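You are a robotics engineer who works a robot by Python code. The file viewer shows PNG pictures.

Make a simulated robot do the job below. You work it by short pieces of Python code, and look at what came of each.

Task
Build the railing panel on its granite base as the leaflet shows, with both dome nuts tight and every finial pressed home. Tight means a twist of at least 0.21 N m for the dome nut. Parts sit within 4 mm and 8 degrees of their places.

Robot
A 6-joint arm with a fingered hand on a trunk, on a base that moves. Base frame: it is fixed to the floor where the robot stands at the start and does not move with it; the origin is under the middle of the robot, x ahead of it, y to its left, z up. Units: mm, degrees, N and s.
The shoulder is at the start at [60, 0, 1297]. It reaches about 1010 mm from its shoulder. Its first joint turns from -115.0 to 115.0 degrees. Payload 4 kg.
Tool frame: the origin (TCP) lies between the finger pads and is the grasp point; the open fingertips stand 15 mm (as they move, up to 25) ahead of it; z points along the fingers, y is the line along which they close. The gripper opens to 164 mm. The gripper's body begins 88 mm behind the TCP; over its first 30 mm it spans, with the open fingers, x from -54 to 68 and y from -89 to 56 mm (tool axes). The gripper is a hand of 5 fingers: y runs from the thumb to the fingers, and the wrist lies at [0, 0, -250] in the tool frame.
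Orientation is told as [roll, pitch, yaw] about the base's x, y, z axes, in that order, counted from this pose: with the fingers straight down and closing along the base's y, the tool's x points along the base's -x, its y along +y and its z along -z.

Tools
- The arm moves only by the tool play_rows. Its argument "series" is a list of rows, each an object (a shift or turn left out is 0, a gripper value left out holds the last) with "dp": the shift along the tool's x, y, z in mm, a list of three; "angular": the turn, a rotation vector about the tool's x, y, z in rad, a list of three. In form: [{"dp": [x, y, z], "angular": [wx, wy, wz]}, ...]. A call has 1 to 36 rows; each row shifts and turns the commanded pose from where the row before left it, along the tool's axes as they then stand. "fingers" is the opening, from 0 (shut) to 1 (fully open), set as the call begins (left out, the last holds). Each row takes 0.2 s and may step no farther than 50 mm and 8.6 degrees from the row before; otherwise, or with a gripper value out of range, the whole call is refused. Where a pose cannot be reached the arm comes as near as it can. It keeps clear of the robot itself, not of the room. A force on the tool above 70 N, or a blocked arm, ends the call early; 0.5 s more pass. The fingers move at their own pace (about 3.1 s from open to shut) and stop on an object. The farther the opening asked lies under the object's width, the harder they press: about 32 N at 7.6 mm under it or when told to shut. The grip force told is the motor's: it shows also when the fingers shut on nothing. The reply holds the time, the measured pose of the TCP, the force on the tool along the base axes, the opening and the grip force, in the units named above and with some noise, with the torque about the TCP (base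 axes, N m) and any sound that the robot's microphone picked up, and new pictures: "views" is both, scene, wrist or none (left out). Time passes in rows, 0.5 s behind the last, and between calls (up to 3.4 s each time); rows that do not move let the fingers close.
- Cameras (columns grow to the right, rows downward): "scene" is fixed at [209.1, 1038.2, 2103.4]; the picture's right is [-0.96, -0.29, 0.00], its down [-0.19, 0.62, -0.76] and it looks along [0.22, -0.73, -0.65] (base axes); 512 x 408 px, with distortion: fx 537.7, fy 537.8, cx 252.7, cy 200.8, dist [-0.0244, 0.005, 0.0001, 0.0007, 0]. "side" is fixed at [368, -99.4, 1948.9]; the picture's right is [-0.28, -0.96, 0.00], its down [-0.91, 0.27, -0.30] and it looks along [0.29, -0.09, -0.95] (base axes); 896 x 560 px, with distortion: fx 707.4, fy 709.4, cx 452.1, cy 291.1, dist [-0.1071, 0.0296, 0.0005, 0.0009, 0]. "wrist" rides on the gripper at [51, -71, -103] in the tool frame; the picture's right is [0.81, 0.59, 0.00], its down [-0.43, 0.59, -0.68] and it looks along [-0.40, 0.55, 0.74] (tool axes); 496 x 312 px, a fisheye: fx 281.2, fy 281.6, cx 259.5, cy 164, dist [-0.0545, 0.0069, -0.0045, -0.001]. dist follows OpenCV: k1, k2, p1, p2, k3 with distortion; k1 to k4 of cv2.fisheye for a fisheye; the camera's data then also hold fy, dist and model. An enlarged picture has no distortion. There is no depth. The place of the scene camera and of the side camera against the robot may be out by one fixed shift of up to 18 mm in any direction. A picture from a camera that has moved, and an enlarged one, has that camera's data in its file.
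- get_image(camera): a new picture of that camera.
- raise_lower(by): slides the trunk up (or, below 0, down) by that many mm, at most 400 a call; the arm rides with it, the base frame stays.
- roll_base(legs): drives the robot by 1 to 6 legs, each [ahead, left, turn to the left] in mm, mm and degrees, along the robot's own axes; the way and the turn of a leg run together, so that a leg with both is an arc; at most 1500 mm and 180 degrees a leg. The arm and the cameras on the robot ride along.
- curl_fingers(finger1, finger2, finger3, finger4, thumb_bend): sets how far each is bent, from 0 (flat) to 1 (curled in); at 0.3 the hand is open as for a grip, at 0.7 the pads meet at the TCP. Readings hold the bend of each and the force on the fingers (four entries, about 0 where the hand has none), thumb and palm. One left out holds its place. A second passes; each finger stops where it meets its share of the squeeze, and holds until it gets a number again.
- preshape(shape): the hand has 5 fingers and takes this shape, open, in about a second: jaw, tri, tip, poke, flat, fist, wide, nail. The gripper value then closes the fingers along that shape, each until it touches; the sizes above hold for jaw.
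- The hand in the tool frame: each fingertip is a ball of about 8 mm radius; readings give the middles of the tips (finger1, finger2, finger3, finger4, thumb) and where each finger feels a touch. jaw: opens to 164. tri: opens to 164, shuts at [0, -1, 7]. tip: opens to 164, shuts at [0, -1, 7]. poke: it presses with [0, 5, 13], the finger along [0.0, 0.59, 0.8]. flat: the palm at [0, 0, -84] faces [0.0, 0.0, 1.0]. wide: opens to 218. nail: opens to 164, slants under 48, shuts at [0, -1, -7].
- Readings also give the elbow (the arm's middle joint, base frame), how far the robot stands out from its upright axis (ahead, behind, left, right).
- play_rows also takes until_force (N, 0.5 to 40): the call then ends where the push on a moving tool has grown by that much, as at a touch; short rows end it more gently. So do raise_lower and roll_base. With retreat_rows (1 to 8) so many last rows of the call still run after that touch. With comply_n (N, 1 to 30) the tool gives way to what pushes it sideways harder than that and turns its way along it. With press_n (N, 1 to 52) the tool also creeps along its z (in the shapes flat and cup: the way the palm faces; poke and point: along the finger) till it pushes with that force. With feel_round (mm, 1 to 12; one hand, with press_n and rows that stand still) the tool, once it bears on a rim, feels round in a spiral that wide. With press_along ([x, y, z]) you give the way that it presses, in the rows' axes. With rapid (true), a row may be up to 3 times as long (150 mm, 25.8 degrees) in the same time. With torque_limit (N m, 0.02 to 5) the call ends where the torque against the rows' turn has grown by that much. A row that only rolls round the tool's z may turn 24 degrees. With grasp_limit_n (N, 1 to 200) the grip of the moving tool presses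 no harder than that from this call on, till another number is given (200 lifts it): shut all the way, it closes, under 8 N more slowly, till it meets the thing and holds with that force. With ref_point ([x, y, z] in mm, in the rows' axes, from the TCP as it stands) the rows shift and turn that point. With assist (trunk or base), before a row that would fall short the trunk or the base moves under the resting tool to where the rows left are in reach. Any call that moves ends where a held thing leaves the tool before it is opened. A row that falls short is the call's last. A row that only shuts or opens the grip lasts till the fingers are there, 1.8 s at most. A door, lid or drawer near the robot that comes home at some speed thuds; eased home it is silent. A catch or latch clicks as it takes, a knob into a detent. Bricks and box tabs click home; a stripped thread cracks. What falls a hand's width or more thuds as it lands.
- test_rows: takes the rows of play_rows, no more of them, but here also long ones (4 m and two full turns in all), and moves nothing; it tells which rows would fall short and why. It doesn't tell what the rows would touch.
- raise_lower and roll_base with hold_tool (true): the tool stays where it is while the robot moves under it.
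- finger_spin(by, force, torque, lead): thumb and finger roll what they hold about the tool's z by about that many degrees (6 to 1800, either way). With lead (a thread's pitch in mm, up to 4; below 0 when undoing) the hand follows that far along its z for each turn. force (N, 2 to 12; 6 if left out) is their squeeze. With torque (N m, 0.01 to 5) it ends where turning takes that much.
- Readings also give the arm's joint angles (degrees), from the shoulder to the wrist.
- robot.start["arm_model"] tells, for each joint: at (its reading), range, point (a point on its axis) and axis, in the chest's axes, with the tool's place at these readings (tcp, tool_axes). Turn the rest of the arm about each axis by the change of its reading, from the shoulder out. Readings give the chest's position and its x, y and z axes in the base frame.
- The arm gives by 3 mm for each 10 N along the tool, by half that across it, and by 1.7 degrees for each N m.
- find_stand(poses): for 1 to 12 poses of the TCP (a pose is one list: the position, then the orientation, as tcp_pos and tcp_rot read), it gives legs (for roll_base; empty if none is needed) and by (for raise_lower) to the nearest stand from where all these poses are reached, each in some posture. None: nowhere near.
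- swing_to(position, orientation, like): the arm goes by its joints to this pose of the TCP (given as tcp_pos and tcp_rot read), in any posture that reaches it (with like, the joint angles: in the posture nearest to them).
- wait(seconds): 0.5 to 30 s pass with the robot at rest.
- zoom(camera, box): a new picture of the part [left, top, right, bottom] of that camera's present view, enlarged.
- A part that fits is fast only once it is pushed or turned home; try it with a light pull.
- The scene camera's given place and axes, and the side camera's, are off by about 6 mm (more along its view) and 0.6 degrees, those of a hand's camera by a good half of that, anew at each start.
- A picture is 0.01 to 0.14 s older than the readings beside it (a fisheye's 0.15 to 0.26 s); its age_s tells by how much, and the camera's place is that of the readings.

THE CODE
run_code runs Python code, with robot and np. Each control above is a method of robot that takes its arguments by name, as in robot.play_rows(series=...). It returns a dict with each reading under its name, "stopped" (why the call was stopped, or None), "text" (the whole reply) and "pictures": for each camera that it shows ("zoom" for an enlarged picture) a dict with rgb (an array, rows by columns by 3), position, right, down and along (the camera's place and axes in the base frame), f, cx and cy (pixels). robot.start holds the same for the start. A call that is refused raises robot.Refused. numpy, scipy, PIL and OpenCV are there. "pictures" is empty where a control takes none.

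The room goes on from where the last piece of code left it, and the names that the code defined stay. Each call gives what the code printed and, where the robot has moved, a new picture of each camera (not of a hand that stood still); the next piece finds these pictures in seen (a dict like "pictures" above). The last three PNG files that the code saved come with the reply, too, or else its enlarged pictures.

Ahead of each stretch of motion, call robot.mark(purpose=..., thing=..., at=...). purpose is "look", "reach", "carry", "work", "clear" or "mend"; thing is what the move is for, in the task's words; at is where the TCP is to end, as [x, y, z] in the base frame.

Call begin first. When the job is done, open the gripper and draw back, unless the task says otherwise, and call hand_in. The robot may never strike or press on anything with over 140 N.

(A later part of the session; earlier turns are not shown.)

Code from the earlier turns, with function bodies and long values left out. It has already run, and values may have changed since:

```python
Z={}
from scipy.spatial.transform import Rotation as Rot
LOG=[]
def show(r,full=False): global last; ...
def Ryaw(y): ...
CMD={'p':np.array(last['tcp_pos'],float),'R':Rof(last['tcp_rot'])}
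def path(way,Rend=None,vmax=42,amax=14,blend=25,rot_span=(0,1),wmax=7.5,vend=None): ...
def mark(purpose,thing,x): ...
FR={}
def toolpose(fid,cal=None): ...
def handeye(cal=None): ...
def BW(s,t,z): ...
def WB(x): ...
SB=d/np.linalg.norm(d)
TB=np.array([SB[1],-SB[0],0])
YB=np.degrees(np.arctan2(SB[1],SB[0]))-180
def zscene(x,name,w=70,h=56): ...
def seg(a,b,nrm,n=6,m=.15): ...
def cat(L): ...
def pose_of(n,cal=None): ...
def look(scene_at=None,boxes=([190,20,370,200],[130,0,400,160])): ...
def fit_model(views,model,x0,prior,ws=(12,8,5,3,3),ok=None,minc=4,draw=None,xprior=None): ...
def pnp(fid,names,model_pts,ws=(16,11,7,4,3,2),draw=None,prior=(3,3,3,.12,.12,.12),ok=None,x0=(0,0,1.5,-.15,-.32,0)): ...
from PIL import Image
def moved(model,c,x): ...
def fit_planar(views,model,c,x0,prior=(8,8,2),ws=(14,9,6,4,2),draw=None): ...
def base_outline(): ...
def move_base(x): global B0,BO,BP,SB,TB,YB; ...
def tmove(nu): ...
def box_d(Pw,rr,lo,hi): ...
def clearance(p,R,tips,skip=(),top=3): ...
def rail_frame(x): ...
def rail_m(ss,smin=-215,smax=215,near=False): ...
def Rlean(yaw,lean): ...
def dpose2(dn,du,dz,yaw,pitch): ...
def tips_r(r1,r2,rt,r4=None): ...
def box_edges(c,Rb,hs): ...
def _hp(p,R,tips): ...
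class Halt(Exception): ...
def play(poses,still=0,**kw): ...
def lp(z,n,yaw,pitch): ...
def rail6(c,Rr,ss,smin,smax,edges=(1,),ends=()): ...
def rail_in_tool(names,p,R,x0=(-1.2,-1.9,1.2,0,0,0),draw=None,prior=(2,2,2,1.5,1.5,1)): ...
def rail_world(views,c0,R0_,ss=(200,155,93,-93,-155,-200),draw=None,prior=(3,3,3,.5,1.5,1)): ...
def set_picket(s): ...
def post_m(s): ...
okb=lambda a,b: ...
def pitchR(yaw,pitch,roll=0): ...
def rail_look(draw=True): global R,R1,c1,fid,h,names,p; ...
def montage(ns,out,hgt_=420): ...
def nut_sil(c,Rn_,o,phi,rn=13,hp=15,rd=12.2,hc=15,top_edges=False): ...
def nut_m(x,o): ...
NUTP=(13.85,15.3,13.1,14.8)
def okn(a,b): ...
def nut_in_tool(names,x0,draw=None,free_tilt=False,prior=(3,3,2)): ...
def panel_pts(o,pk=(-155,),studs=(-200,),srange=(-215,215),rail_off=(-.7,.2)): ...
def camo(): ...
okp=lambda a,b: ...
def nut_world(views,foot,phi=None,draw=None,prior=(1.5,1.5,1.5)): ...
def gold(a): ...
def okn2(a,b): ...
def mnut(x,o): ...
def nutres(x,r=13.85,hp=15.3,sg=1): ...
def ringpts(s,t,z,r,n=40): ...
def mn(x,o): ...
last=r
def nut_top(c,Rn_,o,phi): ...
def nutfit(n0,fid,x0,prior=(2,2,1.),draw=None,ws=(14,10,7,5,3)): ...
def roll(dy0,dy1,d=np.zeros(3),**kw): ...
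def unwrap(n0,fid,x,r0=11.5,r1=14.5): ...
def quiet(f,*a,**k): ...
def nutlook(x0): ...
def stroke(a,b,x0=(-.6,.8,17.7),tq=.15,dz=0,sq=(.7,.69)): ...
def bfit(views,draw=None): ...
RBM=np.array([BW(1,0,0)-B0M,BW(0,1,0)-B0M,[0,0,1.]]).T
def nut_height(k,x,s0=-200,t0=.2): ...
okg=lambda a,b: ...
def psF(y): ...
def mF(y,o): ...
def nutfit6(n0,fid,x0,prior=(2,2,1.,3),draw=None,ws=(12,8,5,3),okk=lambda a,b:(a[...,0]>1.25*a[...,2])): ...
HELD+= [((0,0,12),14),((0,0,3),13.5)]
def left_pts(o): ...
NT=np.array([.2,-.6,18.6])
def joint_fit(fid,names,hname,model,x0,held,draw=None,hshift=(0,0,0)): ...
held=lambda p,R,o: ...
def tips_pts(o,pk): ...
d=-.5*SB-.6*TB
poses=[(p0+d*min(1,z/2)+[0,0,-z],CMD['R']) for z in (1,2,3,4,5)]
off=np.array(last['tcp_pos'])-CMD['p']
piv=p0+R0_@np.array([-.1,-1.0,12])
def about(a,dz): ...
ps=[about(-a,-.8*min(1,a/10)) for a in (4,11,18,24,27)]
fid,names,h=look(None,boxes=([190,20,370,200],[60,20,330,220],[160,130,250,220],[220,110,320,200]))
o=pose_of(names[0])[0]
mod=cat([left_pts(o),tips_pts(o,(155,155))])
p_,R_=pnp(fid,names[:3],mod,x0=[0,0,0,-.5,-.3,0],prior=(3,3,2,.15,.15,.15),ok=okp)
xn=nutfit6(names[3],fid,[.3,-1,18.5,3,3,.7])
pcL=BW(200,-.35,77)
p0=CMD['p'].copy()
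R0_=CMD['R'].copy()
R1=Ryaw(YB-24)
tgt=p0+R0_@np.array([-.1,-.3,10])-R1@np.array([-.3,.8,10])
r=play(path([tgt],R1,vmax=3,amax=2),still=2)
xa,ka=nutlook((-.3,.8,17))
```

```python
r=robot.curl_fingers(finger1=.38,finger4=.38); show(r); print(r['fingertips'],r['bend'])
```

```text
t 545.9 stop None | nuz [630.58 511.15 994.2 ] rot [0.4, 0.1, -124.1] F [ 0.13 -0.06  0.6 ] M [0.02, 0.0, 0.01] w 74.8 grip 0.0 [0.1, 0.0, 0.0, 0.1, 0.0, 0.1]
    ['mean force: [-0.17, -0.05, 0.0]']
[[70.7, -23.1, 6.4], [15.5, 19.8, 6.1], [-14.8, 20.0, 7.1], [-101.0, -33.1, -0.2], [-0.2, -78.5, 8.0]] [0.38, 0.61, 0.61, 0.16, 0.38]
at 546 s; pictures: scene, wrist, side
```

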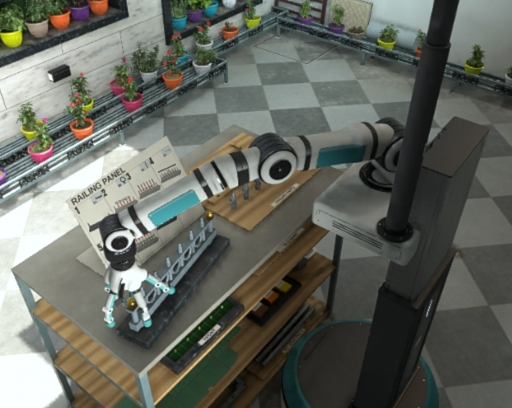

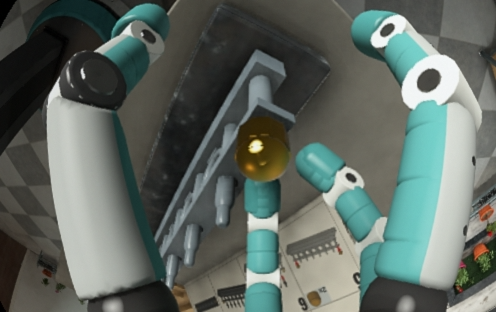

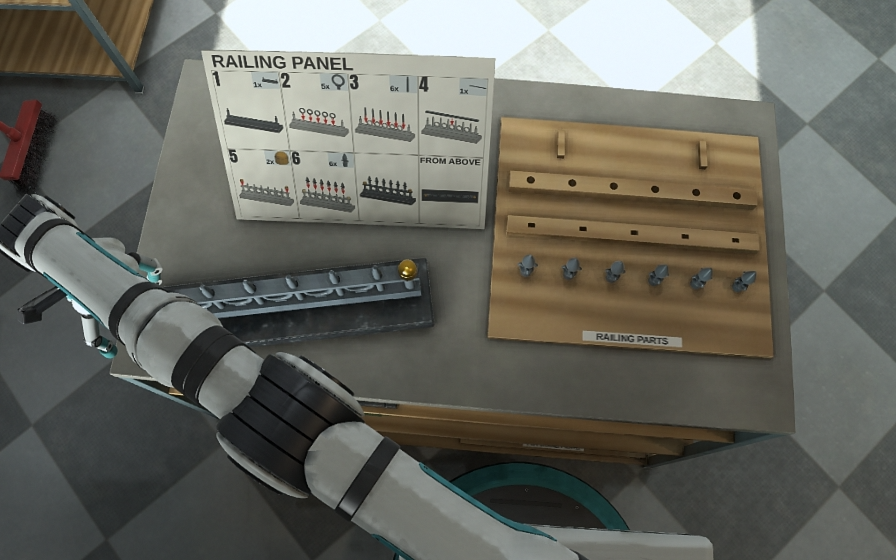

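```python
r=play([],still=1,grasp_limit_n=20); print(r['fingertips'][3],r['bend'])
if r['bend'][3]<.36:
    r=robot.curl_fingers(finger4=.38); show(r); print(r['fingertips'],r['bend'])
```

```text
t 546.2 stop None | nuz [630.58 511.15 994.2 ] rot [0.4, 0.1, -124.1] F [-0.75 -0.28  0.3 ] M [0.0, 0.01, -0.01] w 74.7 grip 0.0 [0.0, 0.1, 0.0, 0.1, 0.0, 0.0]
    ['mean force: [0.08, -0.13, -0.5]', "joints allow a turn about the tool's z of: [90.0, -240.0]"]
    cmd [629.31 508.37 990.81] meas-cmd [1.26 2.78 3.39]
[-101.7, -33.5, -0.4] [0.38, 0.61, 0.61, 0.16, 0.38]
t 547.1 stop None | nuz [630.58 511.15 994.2 ] rot [0.4, 0.1, -124.1] F [-0.16 -0.7  -0.2 ] M [0.01, -0.02, -0.03] w 74.3 grip 0.0 [0.0, 0.1, 0.1, 0.0, 0.1, 0.0]
    ['mean force: [-0.23, -0.41, -0.12]']
[[70.7, -23.1, 6.4], [15.5, 19.8, 6.1], [-14.8, 20.0, 7.1], [-101.7, -33.5, -0.4], [0.4, -78.0, 7.6]] [0.38, 0.61, 0.61, 0.16, 0.38]
at 547 s; pictures: scene, wrist, side
```

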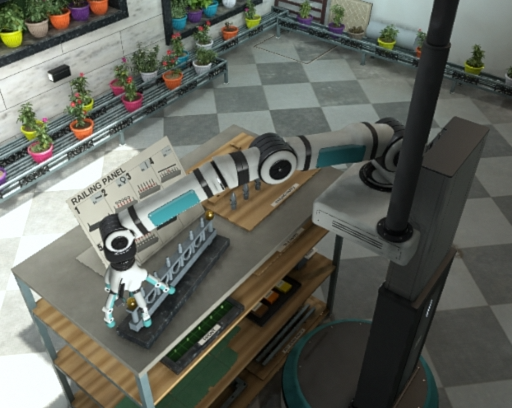

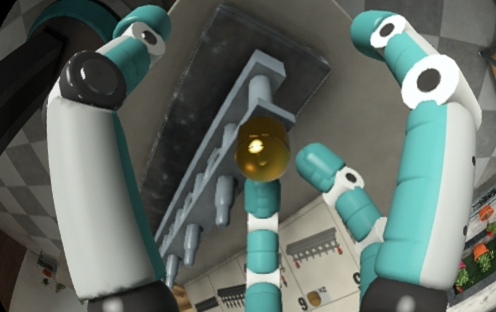

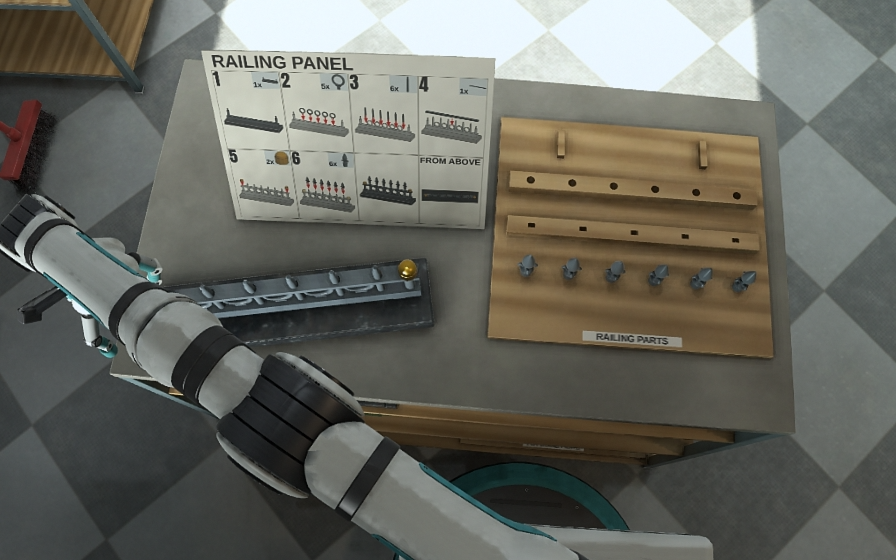

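```python
for L in LOG:
    if 304<L['time_s']<318 or 140<L['time_s']<152: print(L['time_s'],L.get('shape'),L['width'],L['finger_force'],L['bend'],L['finger forces'],L['fingertips'][3])
zscene(BW(160,-40,90),'hA',80,64); print(last['text'])
```

```text
140.5 tip 22.1 0.1 [0.0, 0.65, 0.64, 0.0, 0.65] [0.0, 0.0, 0.1, 0.0, 0.7, 0.0] [-111.2, -35.4, -8.9]
142.2 tip 4.4 4.7 [0.11, 0.68, 0.69, 0.13, 0.69] [0.0, 4.2, 5.0, 0.0, 3.2, 0.0] [-104.6, -33.5, -4.5]
145.1 tip 19.8 0.0 [0.11, 0.65, 0.65, 0.0, 0.65] [0.0, 0.5, 0.1, 0.0, 3.0, 0.1] [-109.9, -35.9, -8.1]
147.2 tip 19.9 0.0 [0.11, 0.66, 0.65, 0.0, 0.65] [0.1, 0.0, 0.0, 0.0, 0.0, 0.0] [-109.9, -35.9, -8.1]
147.9 tip 19.9 0.0 [0.11, 0.66, 0.65, 0.0, 0.65] [0.0, 0.1, 0.0, 0.1, 3.1, 0.0] [-109.9, -35.9, -8.1]
149.4 tip 8.7 7.0 [0.15, 0.69, 0.69, 0.17, 0.69] [0.1, 0.0, 6.2, 0.0, 6.6, 0.1] [-99.0, -31.4, 0.5]
150.4 fingers 91.7 6.2 [0.14, 0.69, 0.68, 0.16, 0.69] [0.1, 0.0, 6.4, 0.1, 6.5, 0.1] [-99.4, -32.3, -0.8]
151.6 fingers 92.9 5.2 [0.13, 0.69, 0.69, 0.17, 0.69] [0.0, 0.0, 5.1, 0.0, 4.5, 0.0] [-98.6, -31.9, 0.3]
304.5 tip 7.0 8.6 [0.2, 0.69, 0.68, 0.27, 0.68] [0.0, 5.3, 5.8, 0.1, 8.5, 0.0] [-89.1, -29.2, 5.4]
306.1 tip 27.2 0.1 [0.0, 0.63, 0.63, 0.0, 0.63] [0.1, 0.0, 0.1, 0.0, 0.1, 0.1] [-111.8, -36.2, -9.4]
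310.5 tip 68.5 0.1 [0.0, 0.53, 0.53, 0.0, 0.53] [0.0, 0.0, 0.1, 0.1, 0.0, 0.0] [-113.1, -37.4, -10.8]
311.8 fingers 65.5 0.0 [0.33, 0.55, 0.55, 0.33, 0.64] [0.0, 0.1, 0.1, 0.0, 0.0, 0.1] [-78.6, -26.0, 7.3]
312.3 fingers 55.6 0.0 [0.38, 0.55, 0.55, 0.38, 0.64] [0.1, 0.0, 0.0, 0.0, 0.1, 0.0] [-69.5, -23.7, 7.0]
314.3 fingers 53.3 0.0 [0.39, 0.55, 0.55, 0.39, 0.64] [0.0, 0.0, 0.0, 0.0, 0.0, 0.1] [-69.2, -23.1, 7.5]
316.4 fingers 52.2 0.3 [0.39, 0.55, 0.55, 0.39, 0.63] [0.1, 0.5, 0.3, 0.0, 0.1, 0.1] [-69.2, -23.1, 7.5]
316.9 fingers 53.1 1.2 [0.39, 0.55, 0.55, 0.39, 0.64] [0.0, 1.0, 0.3, 0.1, 0.5, 0.1] [-69.2, -23.1, 7.5]
time_s: 547.1
tcp_pos: [770.1, 256.6, 994.2]
tcp_rot: [0.4, 0.1, -124.1]
wrist_force: [-0.4, -0.6, -0.2]
mean force: [-0.23, -0.41, -0.12]
moment: [0.01, -0.02, -0.03]
width: 74.3
finger_force: 0.0
shape: fingers
bend: [0.38, 0.61, 0.61, 0.16, 0.38]
finger forces: [0.0, 0.1, 0.1, 0.0, 0.1, 0.0]
fingertips: [[70.7, -23.1, 6.4], [15.5, 19.8, 6.1], [-14.8, 20.0, 7.1], [-101.7, -33.5, -0.4], [0.4, -78.0, 7.6]]
joint angles: [-60.3, 75.2, 0.0, 34.7, -0.3, 69.6, 74.0]
elbow: [462.5, 5.7, 1349.2]
trunk travel left (down, up): [-825.0, 165.0]
robot x, y, heading: [137.1, -201.2, -20.7]
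stands out: [499.0, 337.0, 742.0, 308.0]
chest position: [140.3, -199.3, 1297.0]
chest axes: [[0.9368, -0.3498, -0.0011], [0.3498, 0.9368, -0.0034], [0.0022, 0.0028, 1.0]]
at 547 s; pictures: hA.png
```

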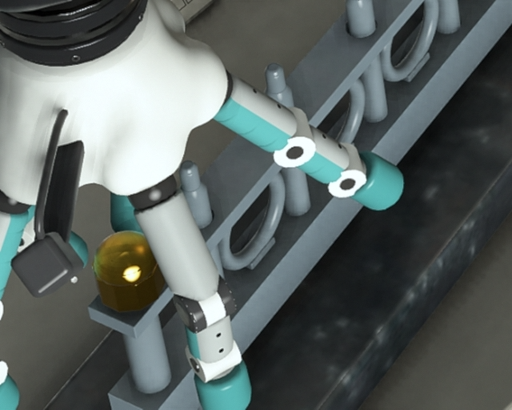

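```python
r=robot.curl_fingers(finger4=0.0); show(r); print(r['fingertips'][3],r['bend'])
r=robot.curl_fingers(finger4=.38); show(r); print(r['fingertips'][3],r['bend'])
```

```text
t 548.4 stop None | nuz [630.58 511.15 994.2 ] rot [0.4, 0.1, -124.1] F [-0.18 -0.39 -0.7 ] M [0.01, 0.03, 0.02] w 74.3 grip 0.0 [0.1, 0.0, 0.0, 0.0, 0.1, 0.0]
    ['mean force: [0.17, -0.04, -0.19]']
[-108.2, -35.3, -5.9] [0.38, 0.61, 0.61, 0.09, 0.38]
t 549.7 stop None | nuz [630.58 511.15 994.2 ] rot [0.4, 0.1, -124.1] F [-0.13  0.06 -0.6 ] M [-0.01, -0.01, 0.02] w 74.3 grip 0.0 [0.0, 0.1, 0.1, 0.0, 0.0, 0.0]
    ['mean force: [0.08, 0.09, 0.0]']
[-92.3, -30.1, 4.2] [0.38, 0.61, 0.61, 0.25, 0.38]
at 550 s; pictures: scene, wrist, side
```

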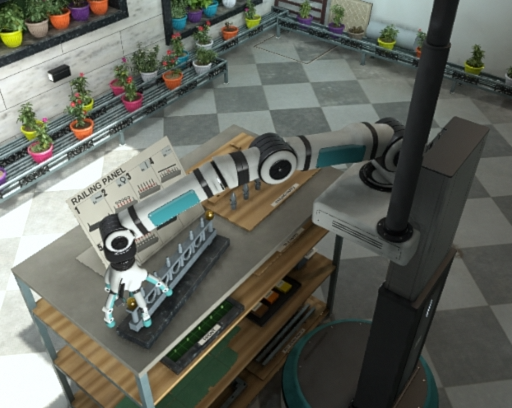

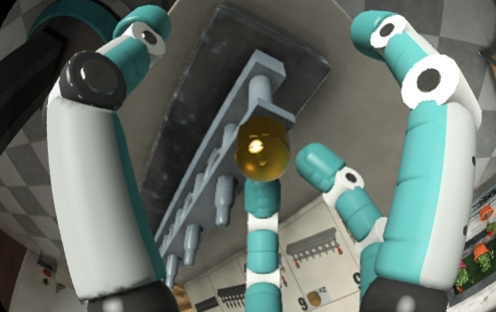

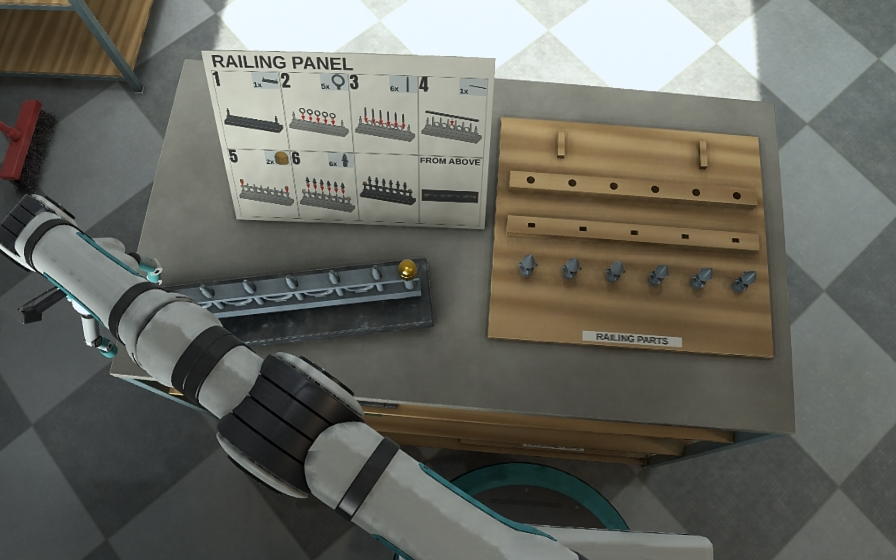

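```python
for k in range(3):
    r=robot.wait(seconds=1.0); quiet(show,r); print(r['time_s'],r['fingertips'][3],r['bend'])
    if r['bend'][3]>.355: break
```

```text
550.7 [-78.0, -24.9, 6.8] [0.38, 0.61, 0.61, 0.34, 0.38]
551.7 [-69.8, -22.9, 6.5] [0.38, 0.61, 0.61, 0.38, 0.38]
at 552 s; pictures: scene, wrist, side
```

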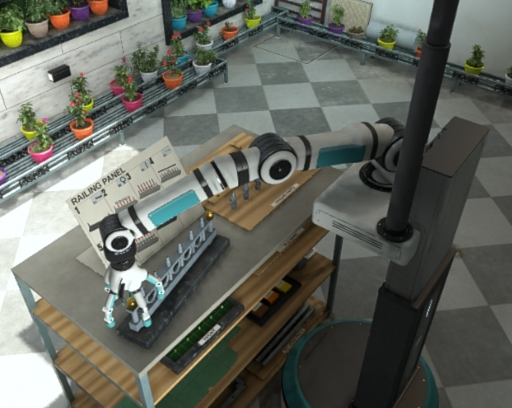

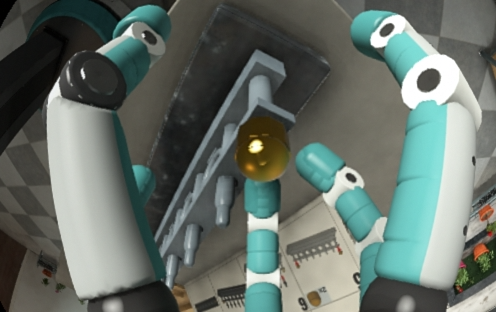

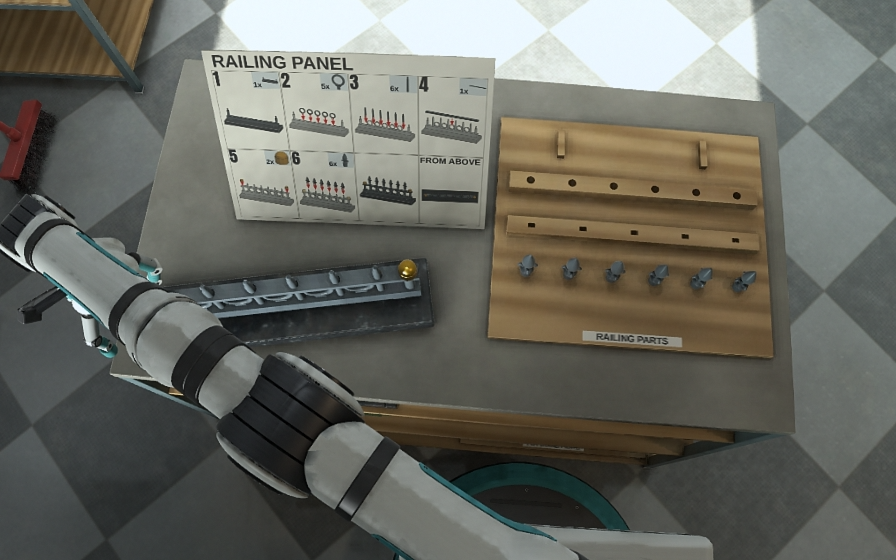

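```python
d=CMD['R']@np.array([-.9,.7,.6])
r=roll(-24,202,d,grasp_limit_n=16)
xa,ka=nutlook((-.3,.8,17.5)); print(xa)
assert np.hypot(xa[0]+.3,xa[1]-.8)<2.8 and max(r['finger forces'])<.8
r=robot.curl_fingers(finger2=.7,finger3=.7); show(r); print(r['fingertips'],r['bend'])
xg,kg=nutlook((-.3,.8,17.5)); print(xg)
```

```text
t 554.2 stop None | nuz [631.21 509.46 994.3 ] rot [-0.2, 0.2, 102.0] F [-0.4   0.49  0.4 ] M [0.0, 0.02, 0.0] w 74.2 grip 0.0 [0.0, 0.0, 0.0, 0.0, 0.1, 0.0]
    ["joints allow a turn about the tool's z of: [320.0, -20.0]"]
    cmd [629.79 507.33 990.21] meas-cmd [1.42 2.13 4.09]
[-0.96  0.02 17.04 -4.92]
t 555.5 stop None | nuz [630.94 509.04 993.4 ] rot [-0.1, 0.1, 101.8] F [-2.56 -0.86  1.  ] M [0.0, 0.05, 0.03] w 74.2 grip 2.0 [0.0, 1.7, 2.2, 0.0, 0.0, 0.0]
    ['mean force: [-0.73, -0.05, 0.23]', 'touch: [-, [6.6, 8.7, 9.6], [-7.9, 9.6, 9.7], -, -]']
[[70.7, -23.1, 6.4], [11.6, 15.7, 8.8], [-10.3, 14.8, 10.6], [-69.8, -22.9, 6.5], [0.4, -78.0, 7.6]] [0.38, 0.64, 0.63, 0.38, 0.38]
[-0.21 -0.9  17.34 -5.9 ]
at 555 s; pictures: scene, wrist, side, w168_0.png, w169_0.png
```

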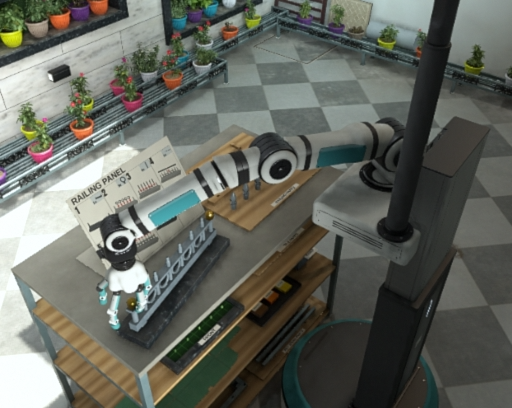

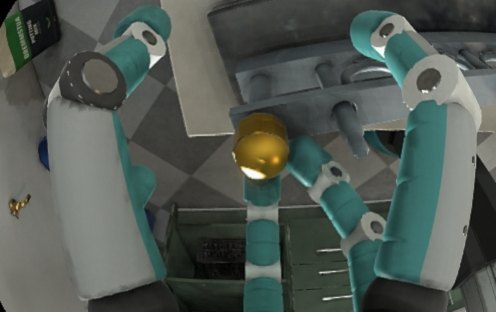

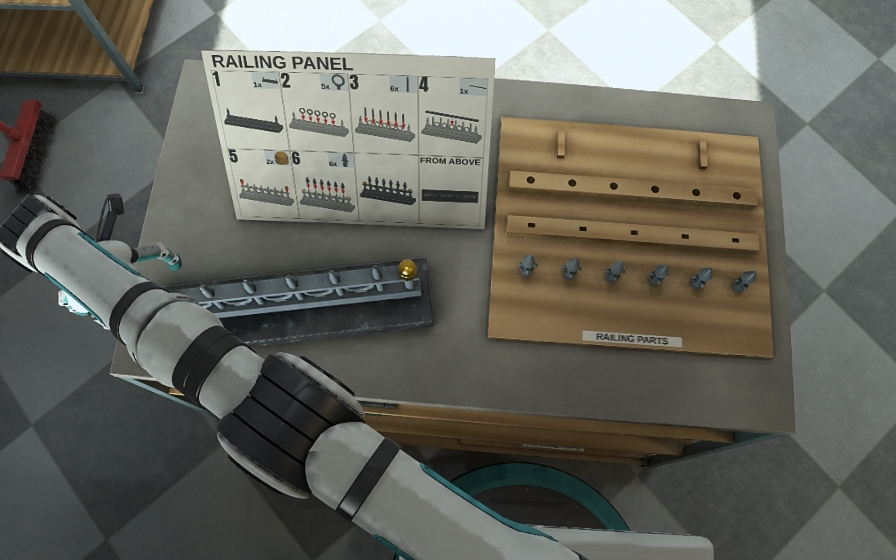

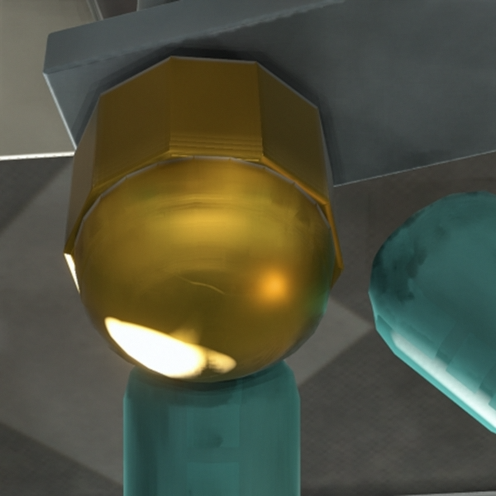

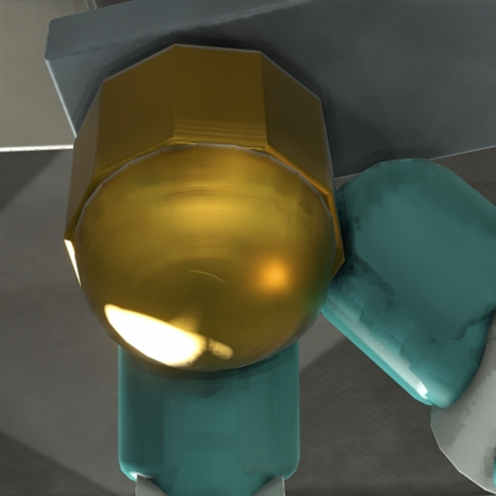

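```python
r=roll(202,-23,torque_limit=.15); print(r['fingertips'],r['bend'])
xb,kb=nutlook((-.3,.8,17.8)); print(xb,'lag',(xb[3]-xg[3]+8)%36-8)
def uwshow(items):
    ims=[unwrap(f'w{k}_0',f'f{k}',x,11.8,14) for x,k in items]
    M=Image.new('RGB',(ims[0].width,sum(i.height+4 for i in ims))); y=0
    for i in ims: M.paste(i,(0,y)); y+=i.height+4
    M.resize((int(M.width*1.2),int(M.height*1.2))).save('uw.png')
uwshow([(xg,kg),(xb,kb)])
```

```text
t 558.0 stop None | nuz [633.66 509.21 994.2 ] rot [0.3, 0.3, -123.1] F [ 3.51  1.75 -0.3 ] M [-0.04, -0.04, -0.02] w 74.2 grip 2.7 [0.0, 2.1, 2.6, 0.0, 0.0, 0.0]
    ['touch: [-, [7.0, 8.9, 9.9], [-7.3, 10.1, 9.9], -, -]', "joints allow a turn about the tool's z of: [100.0, -240.0]"]
    cmd [629.79 507.33 990.21] meas-cmd [3.87 1.87 3.99]
[[70.7, -23.1, 6.4], [10.7, 15.1, 10.5], [-8.7, 16.8, 10.2], [-69.8, -22.9, 6.5], [0.4, -78.0, 7.6]] [0.38, 0.64, 0.63, 0.38, 0.38]
[ 0.17 -1.15 17.61  0.42] lag 6.322100477950137
at 558 s; pictures: scene, wrist, side, w170_0.png, uw.png
```

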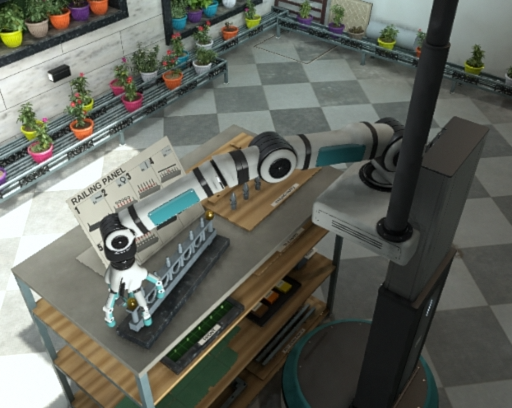

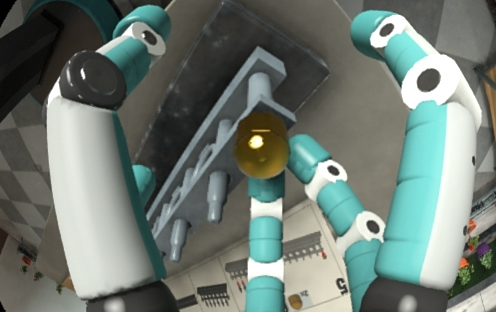

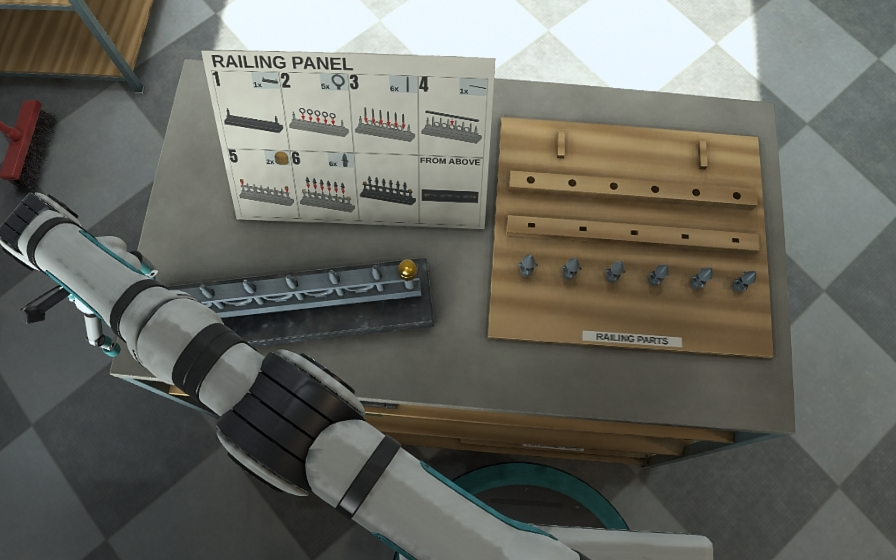

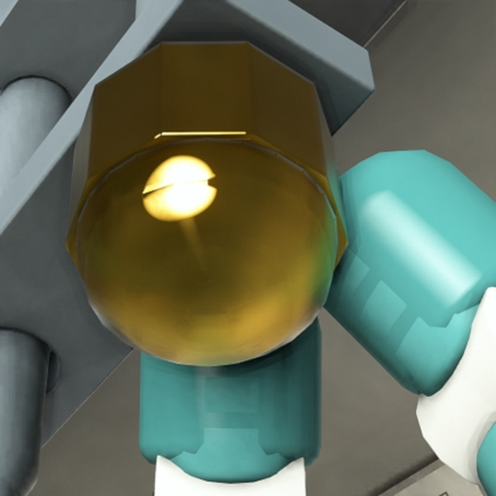

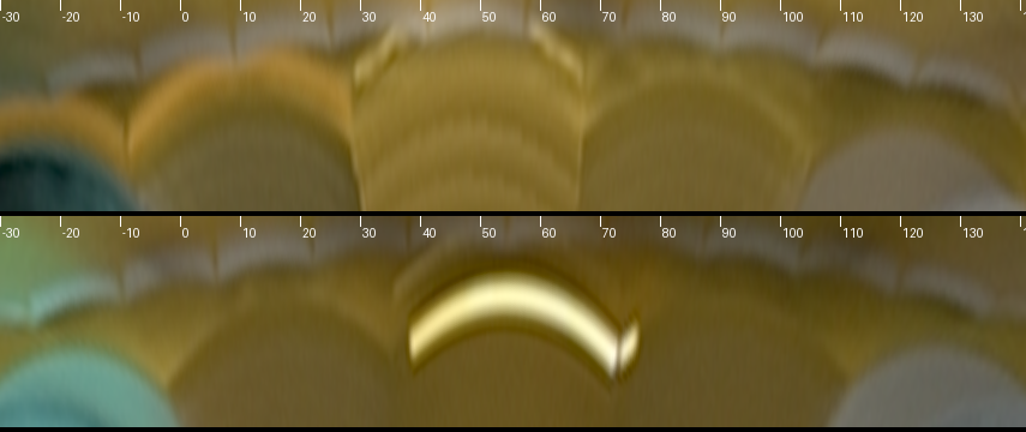

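```python
r=robot.curl_fingers(finger2=.615,finger3=.615); show(r); print(r['fingertips'],r['bend'])
xc,kc=nutlook((-.3,.8,17.8)); print(xc)
def nut_h(k,x,s0=200,t0=-.35,draw=None):
    n0=f'w{k}_0'; fid=f'f{k}'; F=FR[fid]; hp,hR=handeye()
    def ps(y):
        p=F['p']+y[:3]; R=Rot.from_rotvec(np.radians([-.6,-.3,0])).as_matrix()@F['R']; return p+R@hp,R@hR
    ds,dt=-.7,.2
    def m(y,o):
        A=nut_sil(BW(s0,t0,y[3]),RBM,o,y[4],*NUTP)
        L=[A,seg(BW(206,-12+dt,57),BW(214,-12+dt,57),-TB,14,.01),seg(BW(215+ds,-11,57),BW(215+ds,11,57),SB,24,.01),seg(BW(207,12+dt,57),BW(214,12+dt,57),TB,10,.01)]
        return cat(L)
    p_,R_=toolpose(fid); foot=WB(p_+R_@x[:3]); e=RBM.T@(R_@np.array([np.cos(np.radians(x[3])),-np.sin(np.radians(x[3])),0])); ph=np.degrees(np.arctan2(e[1],e[0]))
    best=None
    for z0 in (57,58,59,60,61,62):
        y0=np.r_[BW(s0,t0,z0)-BW(*foot)+(p_-F['p']),z0,ph]
        y,i=fit_model([(n0,ps)],m,y0,[1,1,1,2,5],ws=(8,5,3,3),minc=3); sc=sum(i['n'])/(i['med']+.3)
        if best is None or sc>best[0]: best=(sc,y,i)
    if draw: fit_model([(n0,ps)],m,best[1],[1,1,1,2,5],ws=(3,),minc=3,draw=[draw])
    return best[1].round(2),best[2]['n'],best[2]['med']
print(nut_h(167,np.array([-1.24,1.5,18.14,4.43]),draw='o1.png')); print(nut_h(kc,xc,draw='o2.png'))
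```

```text
t 559.2 stop None | nuz [630.85 509.86 993.1 ] rot [0.2, 0.2, -123.0] F [ 0.21 -0.56 -0.8 ] M [0.01, -0.01, 0.0] w 74.2 grip 0.1 [0.1, 0.0, 0.0, 0.0, 0.1, 0.1]
    ['mean force: [1.1, -0.33, -0.03]']
[[70.7, -23.1, 6.4], [17.0, 24.2, 9.8], [-17.7, 24.3, 10.1], [-69.8, -22.9, 6.5], [0.4, -78.0, 7.6]] [0.38, 0.59, 0.59, 0.38, 0.38]
[ 0.5   1.31 17.6   0.64]
(array([-0.72,  0.16, -0.37, 60.01, 20.29]), [89], 0.26)
(array([-0.9 , -0.01, -0.99, 58.19, 22.41]), [80], 0.24)
at 559 s; pictures: scene, wrist, side, w171_0.png, o1.png, o2.png
```

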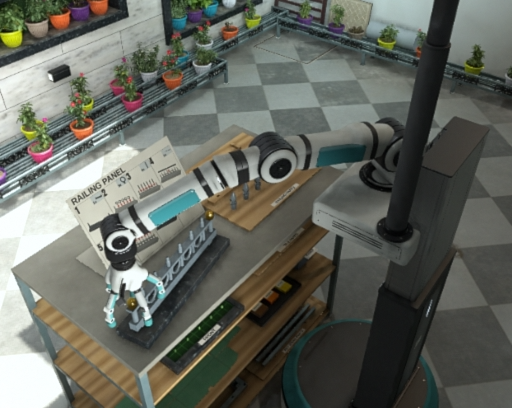

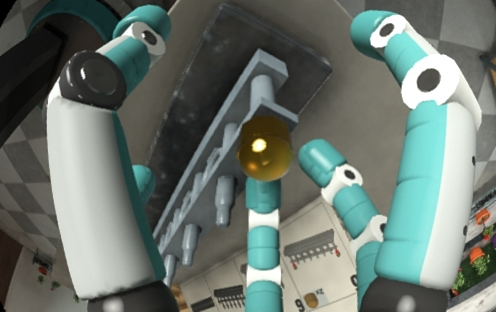

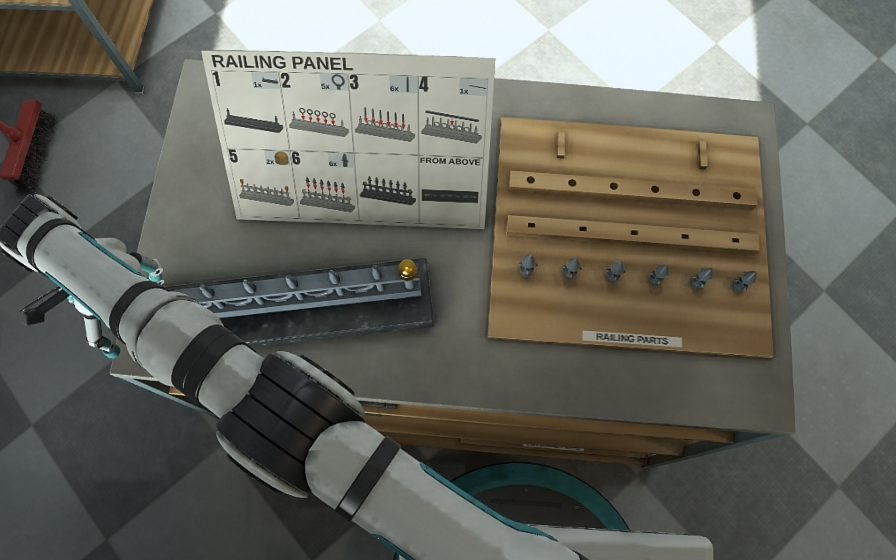

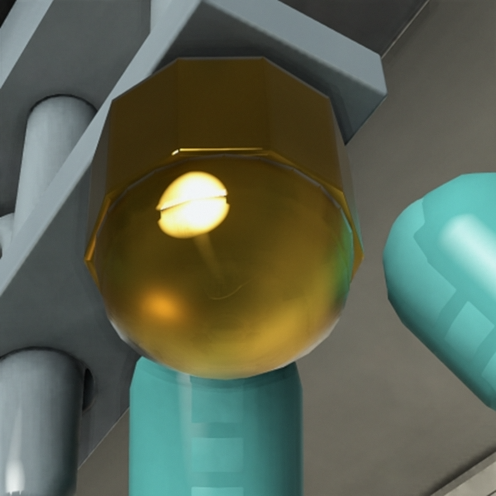

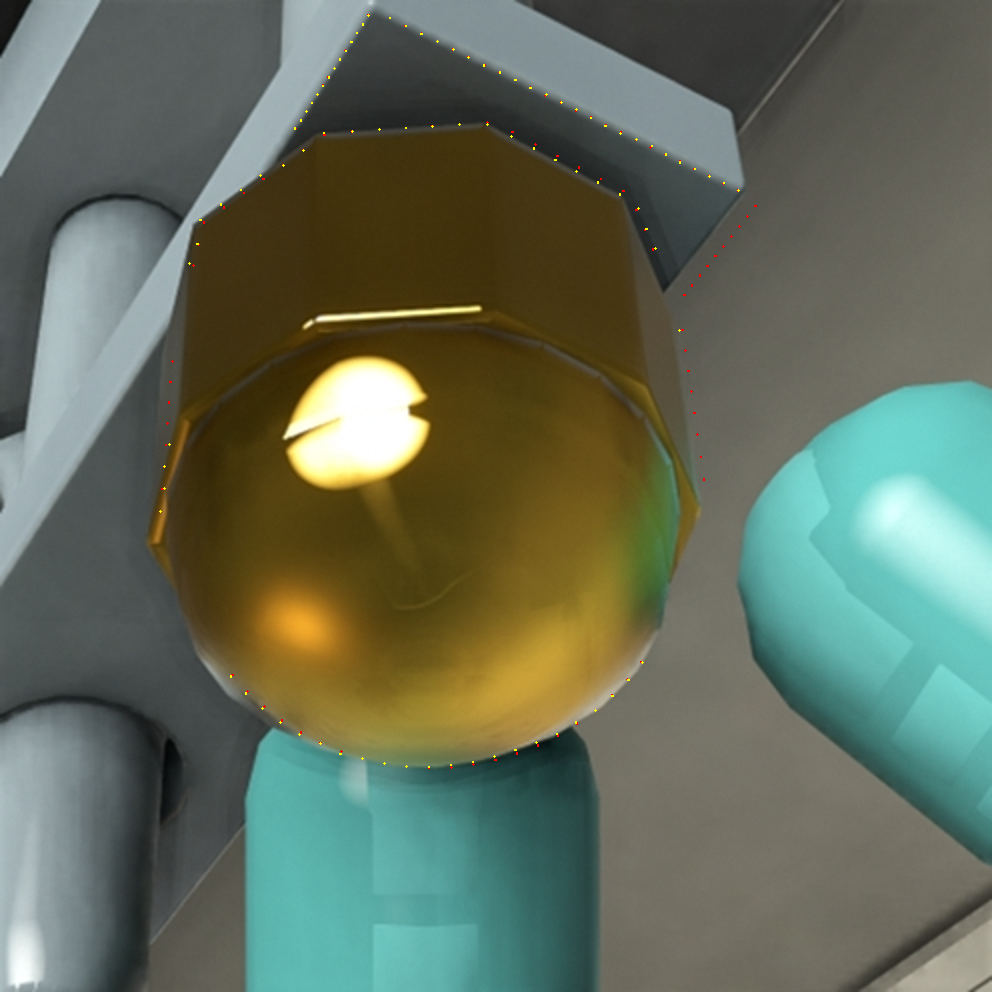

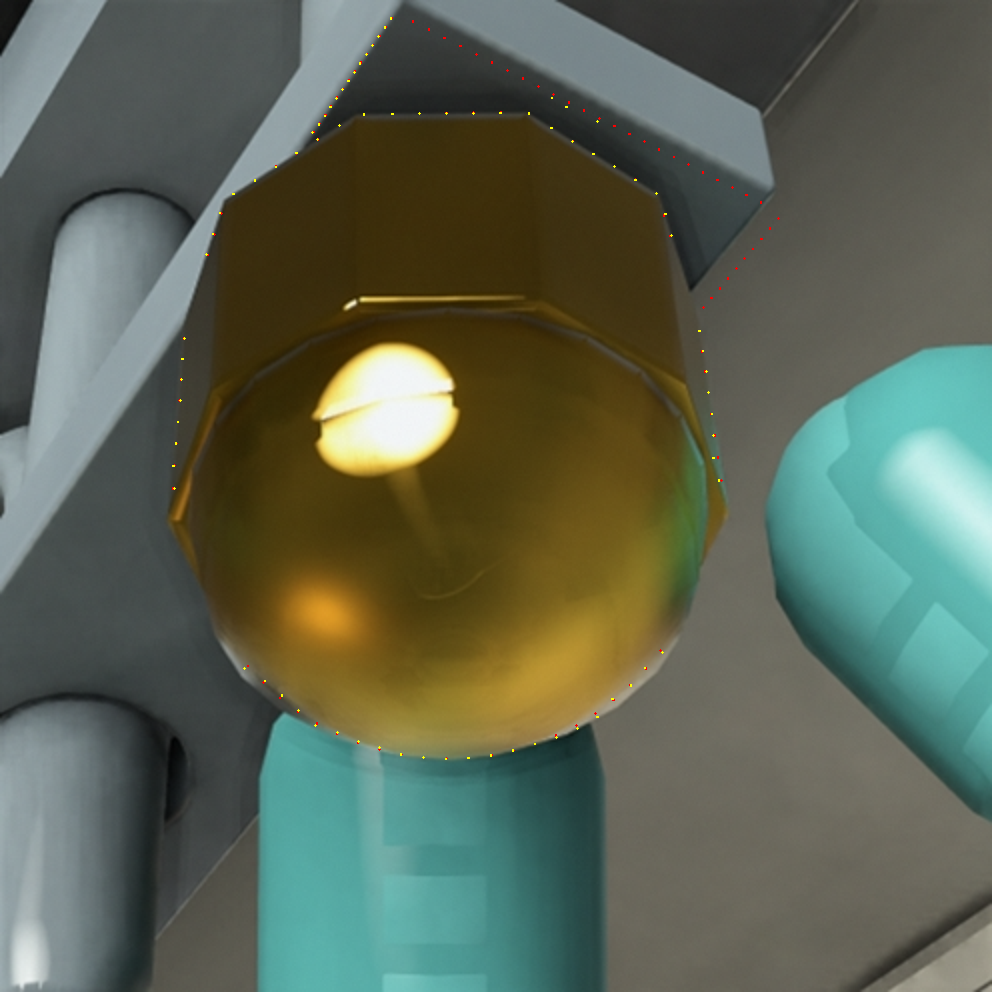

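```python
STK2=[]
def stroke2(a,b,b_prev,x0,dz=0):
    assert all(68<np.hypot(*last['fingertips'][k][:2])<80.5 for k in (0,3,4)) and max(last['finger forces'])<.8
    r=quiet(roll,b_prev,a,np.array([0,0,dz]))
    r=robot.curl_fingers(finger2=.7,finger3=.7); quiet(show,r); g=r['finger forces']; m0=r['moment'][2]
    xa,ka=nutlook(x0)
    r=quiet(roll,a,b,torque_limit=.15); r1=r
    xb,kb=nutlook(x0)
    lag=(xb[3]-xa[3]+8)%36-8
    print('t',r['time_s'],'stop',r['stopped'],'lag',round(lag,1),'Mz',m0,r['moment'][2],'F',r['wrist_force'],'grip',g[1:3],r['finger forces'][1:3],'nut',xa[:3],xb[:3],'tips',r['fingertips'][1:3])
    r=robot.curl_fingers(finger2=.622,finger3=.622); quiet(show,r)
    xc,kc=nutlook(x0); STK2.append((xa,ka,xb,kb,xc,kc)); print('   open',xc,r['tcp_pos'][2],r['fingertips'][1])
    return r1
bp=-23
for k in range(3):
    r=stroke2(203,-24,bp,(-.3,.5,18.2+.6*k)); bp=-24
    if r['stopped'] or r['moment'][2]>.06 or np.hypot(*r['wrist_force'][:2])>7: break
uwshow([it for s in STK2 for it in ((s[0],s[1]),(s[2],s[3]))])
```

```text
t 565.8 stop None lag -2.6 Mz 0.02 0.05 F [5.4, 0.2, -0.4] grip [1.9, 2.1] [3.7, 2.4] nut [-0.15 -0.79 17.4 ] [-0.79 -1.06 17.24] tips [[12.8, 11.8, 10.4], [-10.2, 15.4, 11.3]]
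   open [  0.23   0.88  16.71 -12.69] 991.7 [15.7, 20.7, 9.4]
t 573.9 stop None lag 9.8 Mz 0.0 0.02 F [3.7, 0.0, 0.1] grip [2.7, 2.2] [3.4, 2.0] nut [-0.58 -0.99 18.34] [-0.47 -0.64 19.01] tips [[13.1, 12.7, 11.0], [-11.1, 14.4, 11.4]]
   open [ 0.64  1.09 18.36 21.77] 993.4 [16.2, 21.7, 10.6]
t 581.6 stop None lag 5.1 Mz 0.01 0.05 F [5.0, -0.4, 1.1] grip [2.6, 2.3] [4.3, 2.5] nut [-0.3  -0.47 18.85] [ 0.51 -1.07 19.62] tips [[11.6, 13.9, 11.0], [-9.6, 15.2, 9.8]]
   open [ 1.3   0.73 18.79 17.29] 993.7 [15.2, 20.3, 8.3]
at 583 s; pictures: scene, wrist, side, w179_0.png, w180_0.png, uw.png
```

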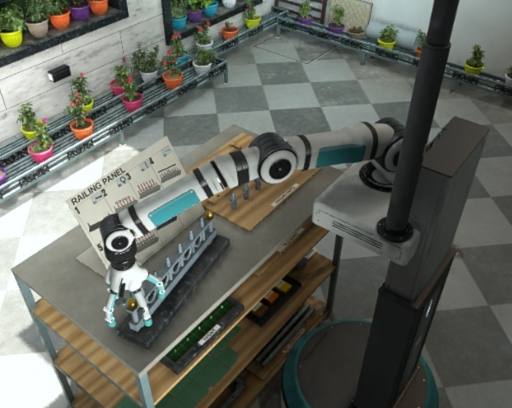

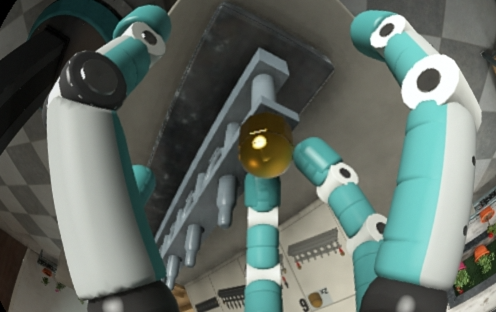

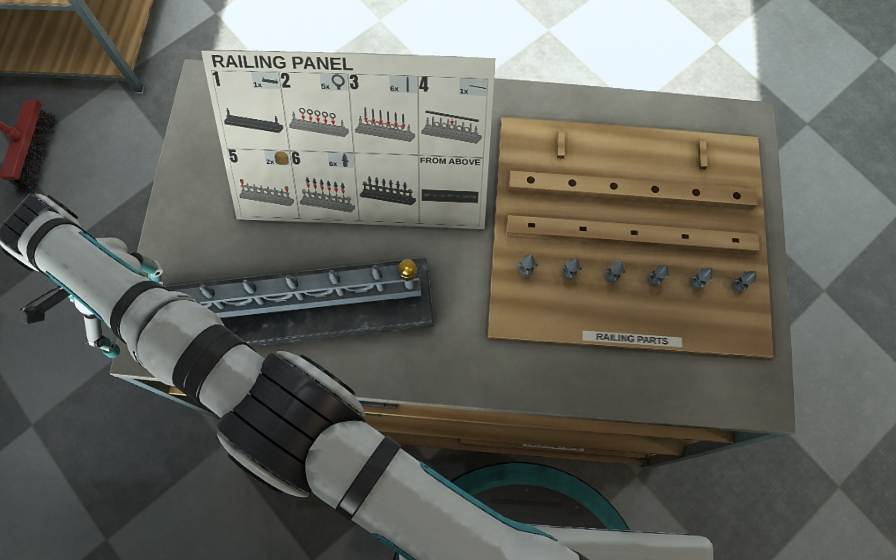

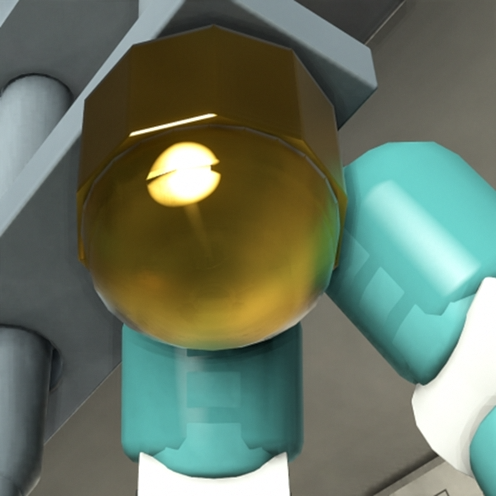

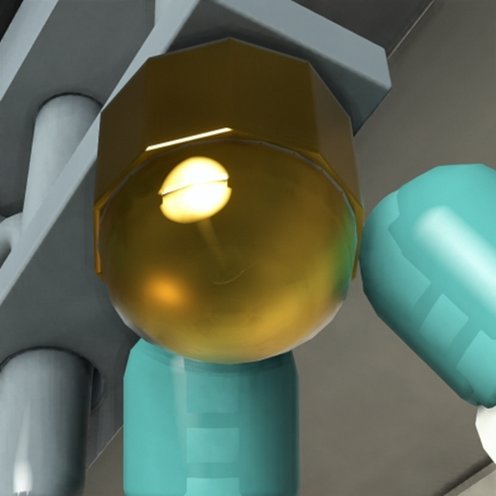

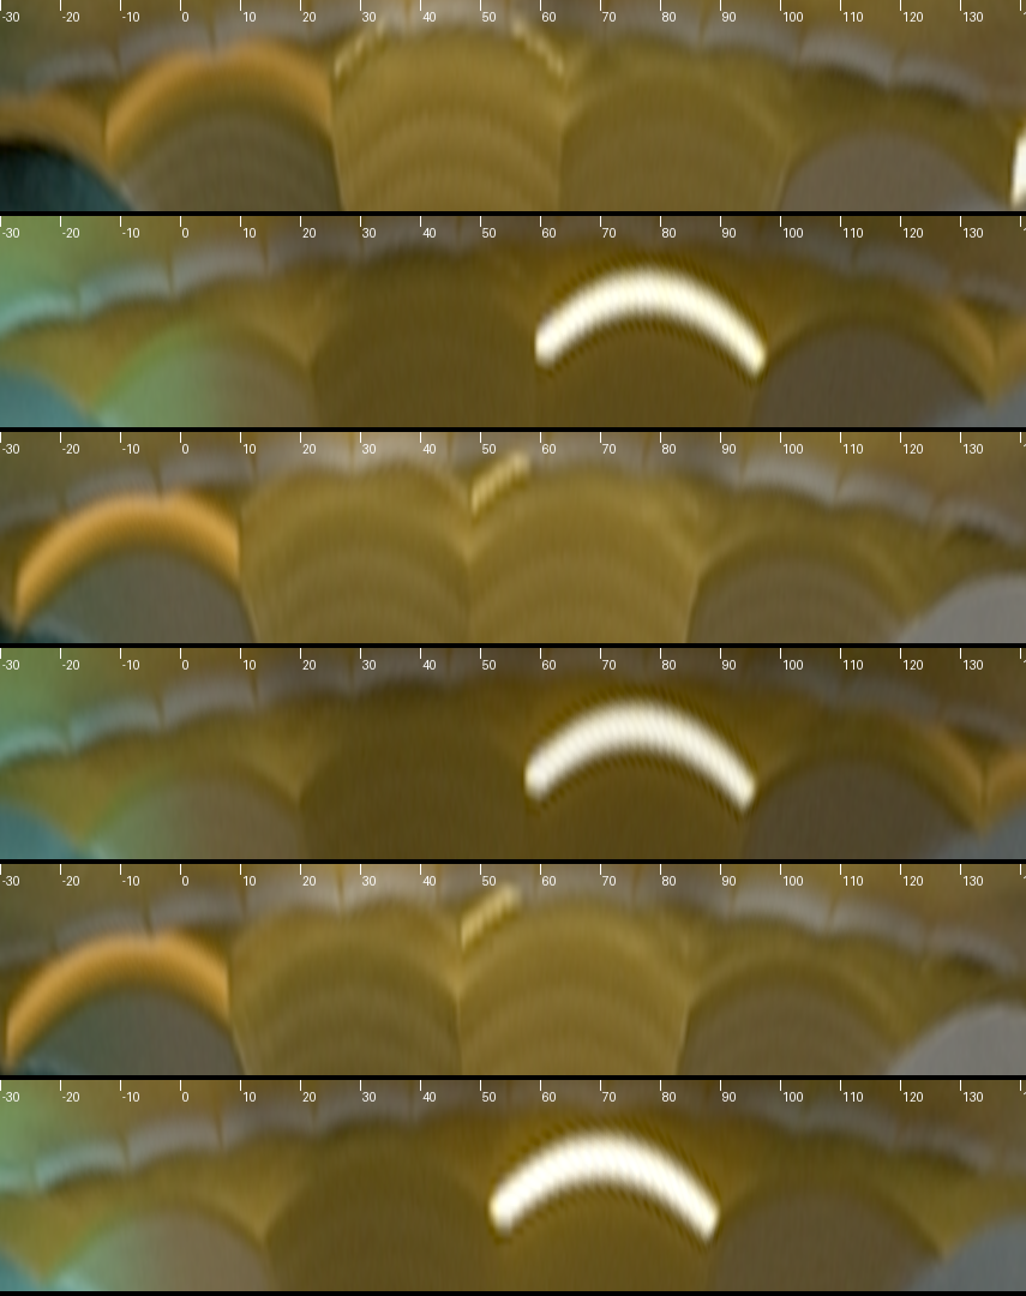

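```python
for k in range(3):
    r=stroke2(203,-24,-24,(-.0,.5,19.5+.6*k))
    if r['stopped'] or r['moment'][2]>.075 or np.hypot(*r['wrist_force'][:2])>7: break
uwshow([it for s in STK2[3:] for it in ((s[0],s[1]),(s[2],s[3]))])
ims=[Image.fromarray(np.asarray(Z[f'w{s[5]}_0']['rgb']).astype(np.uint8)) for s in STK2]
M=Image.new('RGB',(496*3,496*2))
for i,im in enumerate(ims[-6:]): M.paste(im,(496*(i%3),496*(i//3)))
M.save('seq.png')
```

```text
t 589.4 stop None lag -0.7 Mz 0.01 0.02 F [4.6, -1.1, 0.1] grip [2.3, 2.2] [3.4, 2.2] nut [-0.9  -1.35 19.47] [-0.38 -1.61 20.09] tips [[10.6, 13.9, 11.2], [-8.3, 15.7, 11.4]]
   open [ 0.54  0.88 20.32  3.49] 993.8 [15.9, 21.8, 9.7]
t 597.3 stop None lag 20.6 Mz 0.03 0.0 F [4.5, -0.9, -0.7] grip [2.2, 2.3] [3.4, 2.1] nut [-0.36 -2.07 19.6 ] [-0.59 -1.26 19.88] tips [[11.6, 13.8, 11.3], [-9.8, 15.6, 11.5]]
   open [ 0.47  1.09 19.84 11.41] 992.8 [16.0, 22.5, 10.2]
t 605.4 stop None lag 2.8 Mz 0.01 -0.01 F [3.9, -0.4, -0.5] grip [2.5, 2.3] [2.3, 2.1] nut [-0.26 -0.51 20.45] [-0.73 -1.15 21.2 ] tips [[9.3, 14.6, 9.7], [-8.2, 16.6, 10.9]]
   open [ 0.21  0.76 21.17  1.42] 994.2 [15.9, 22.2, 9.0]
at 607 s; pictures: scene, wrist, side, w189_0.png, uw.png, seq.png
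```

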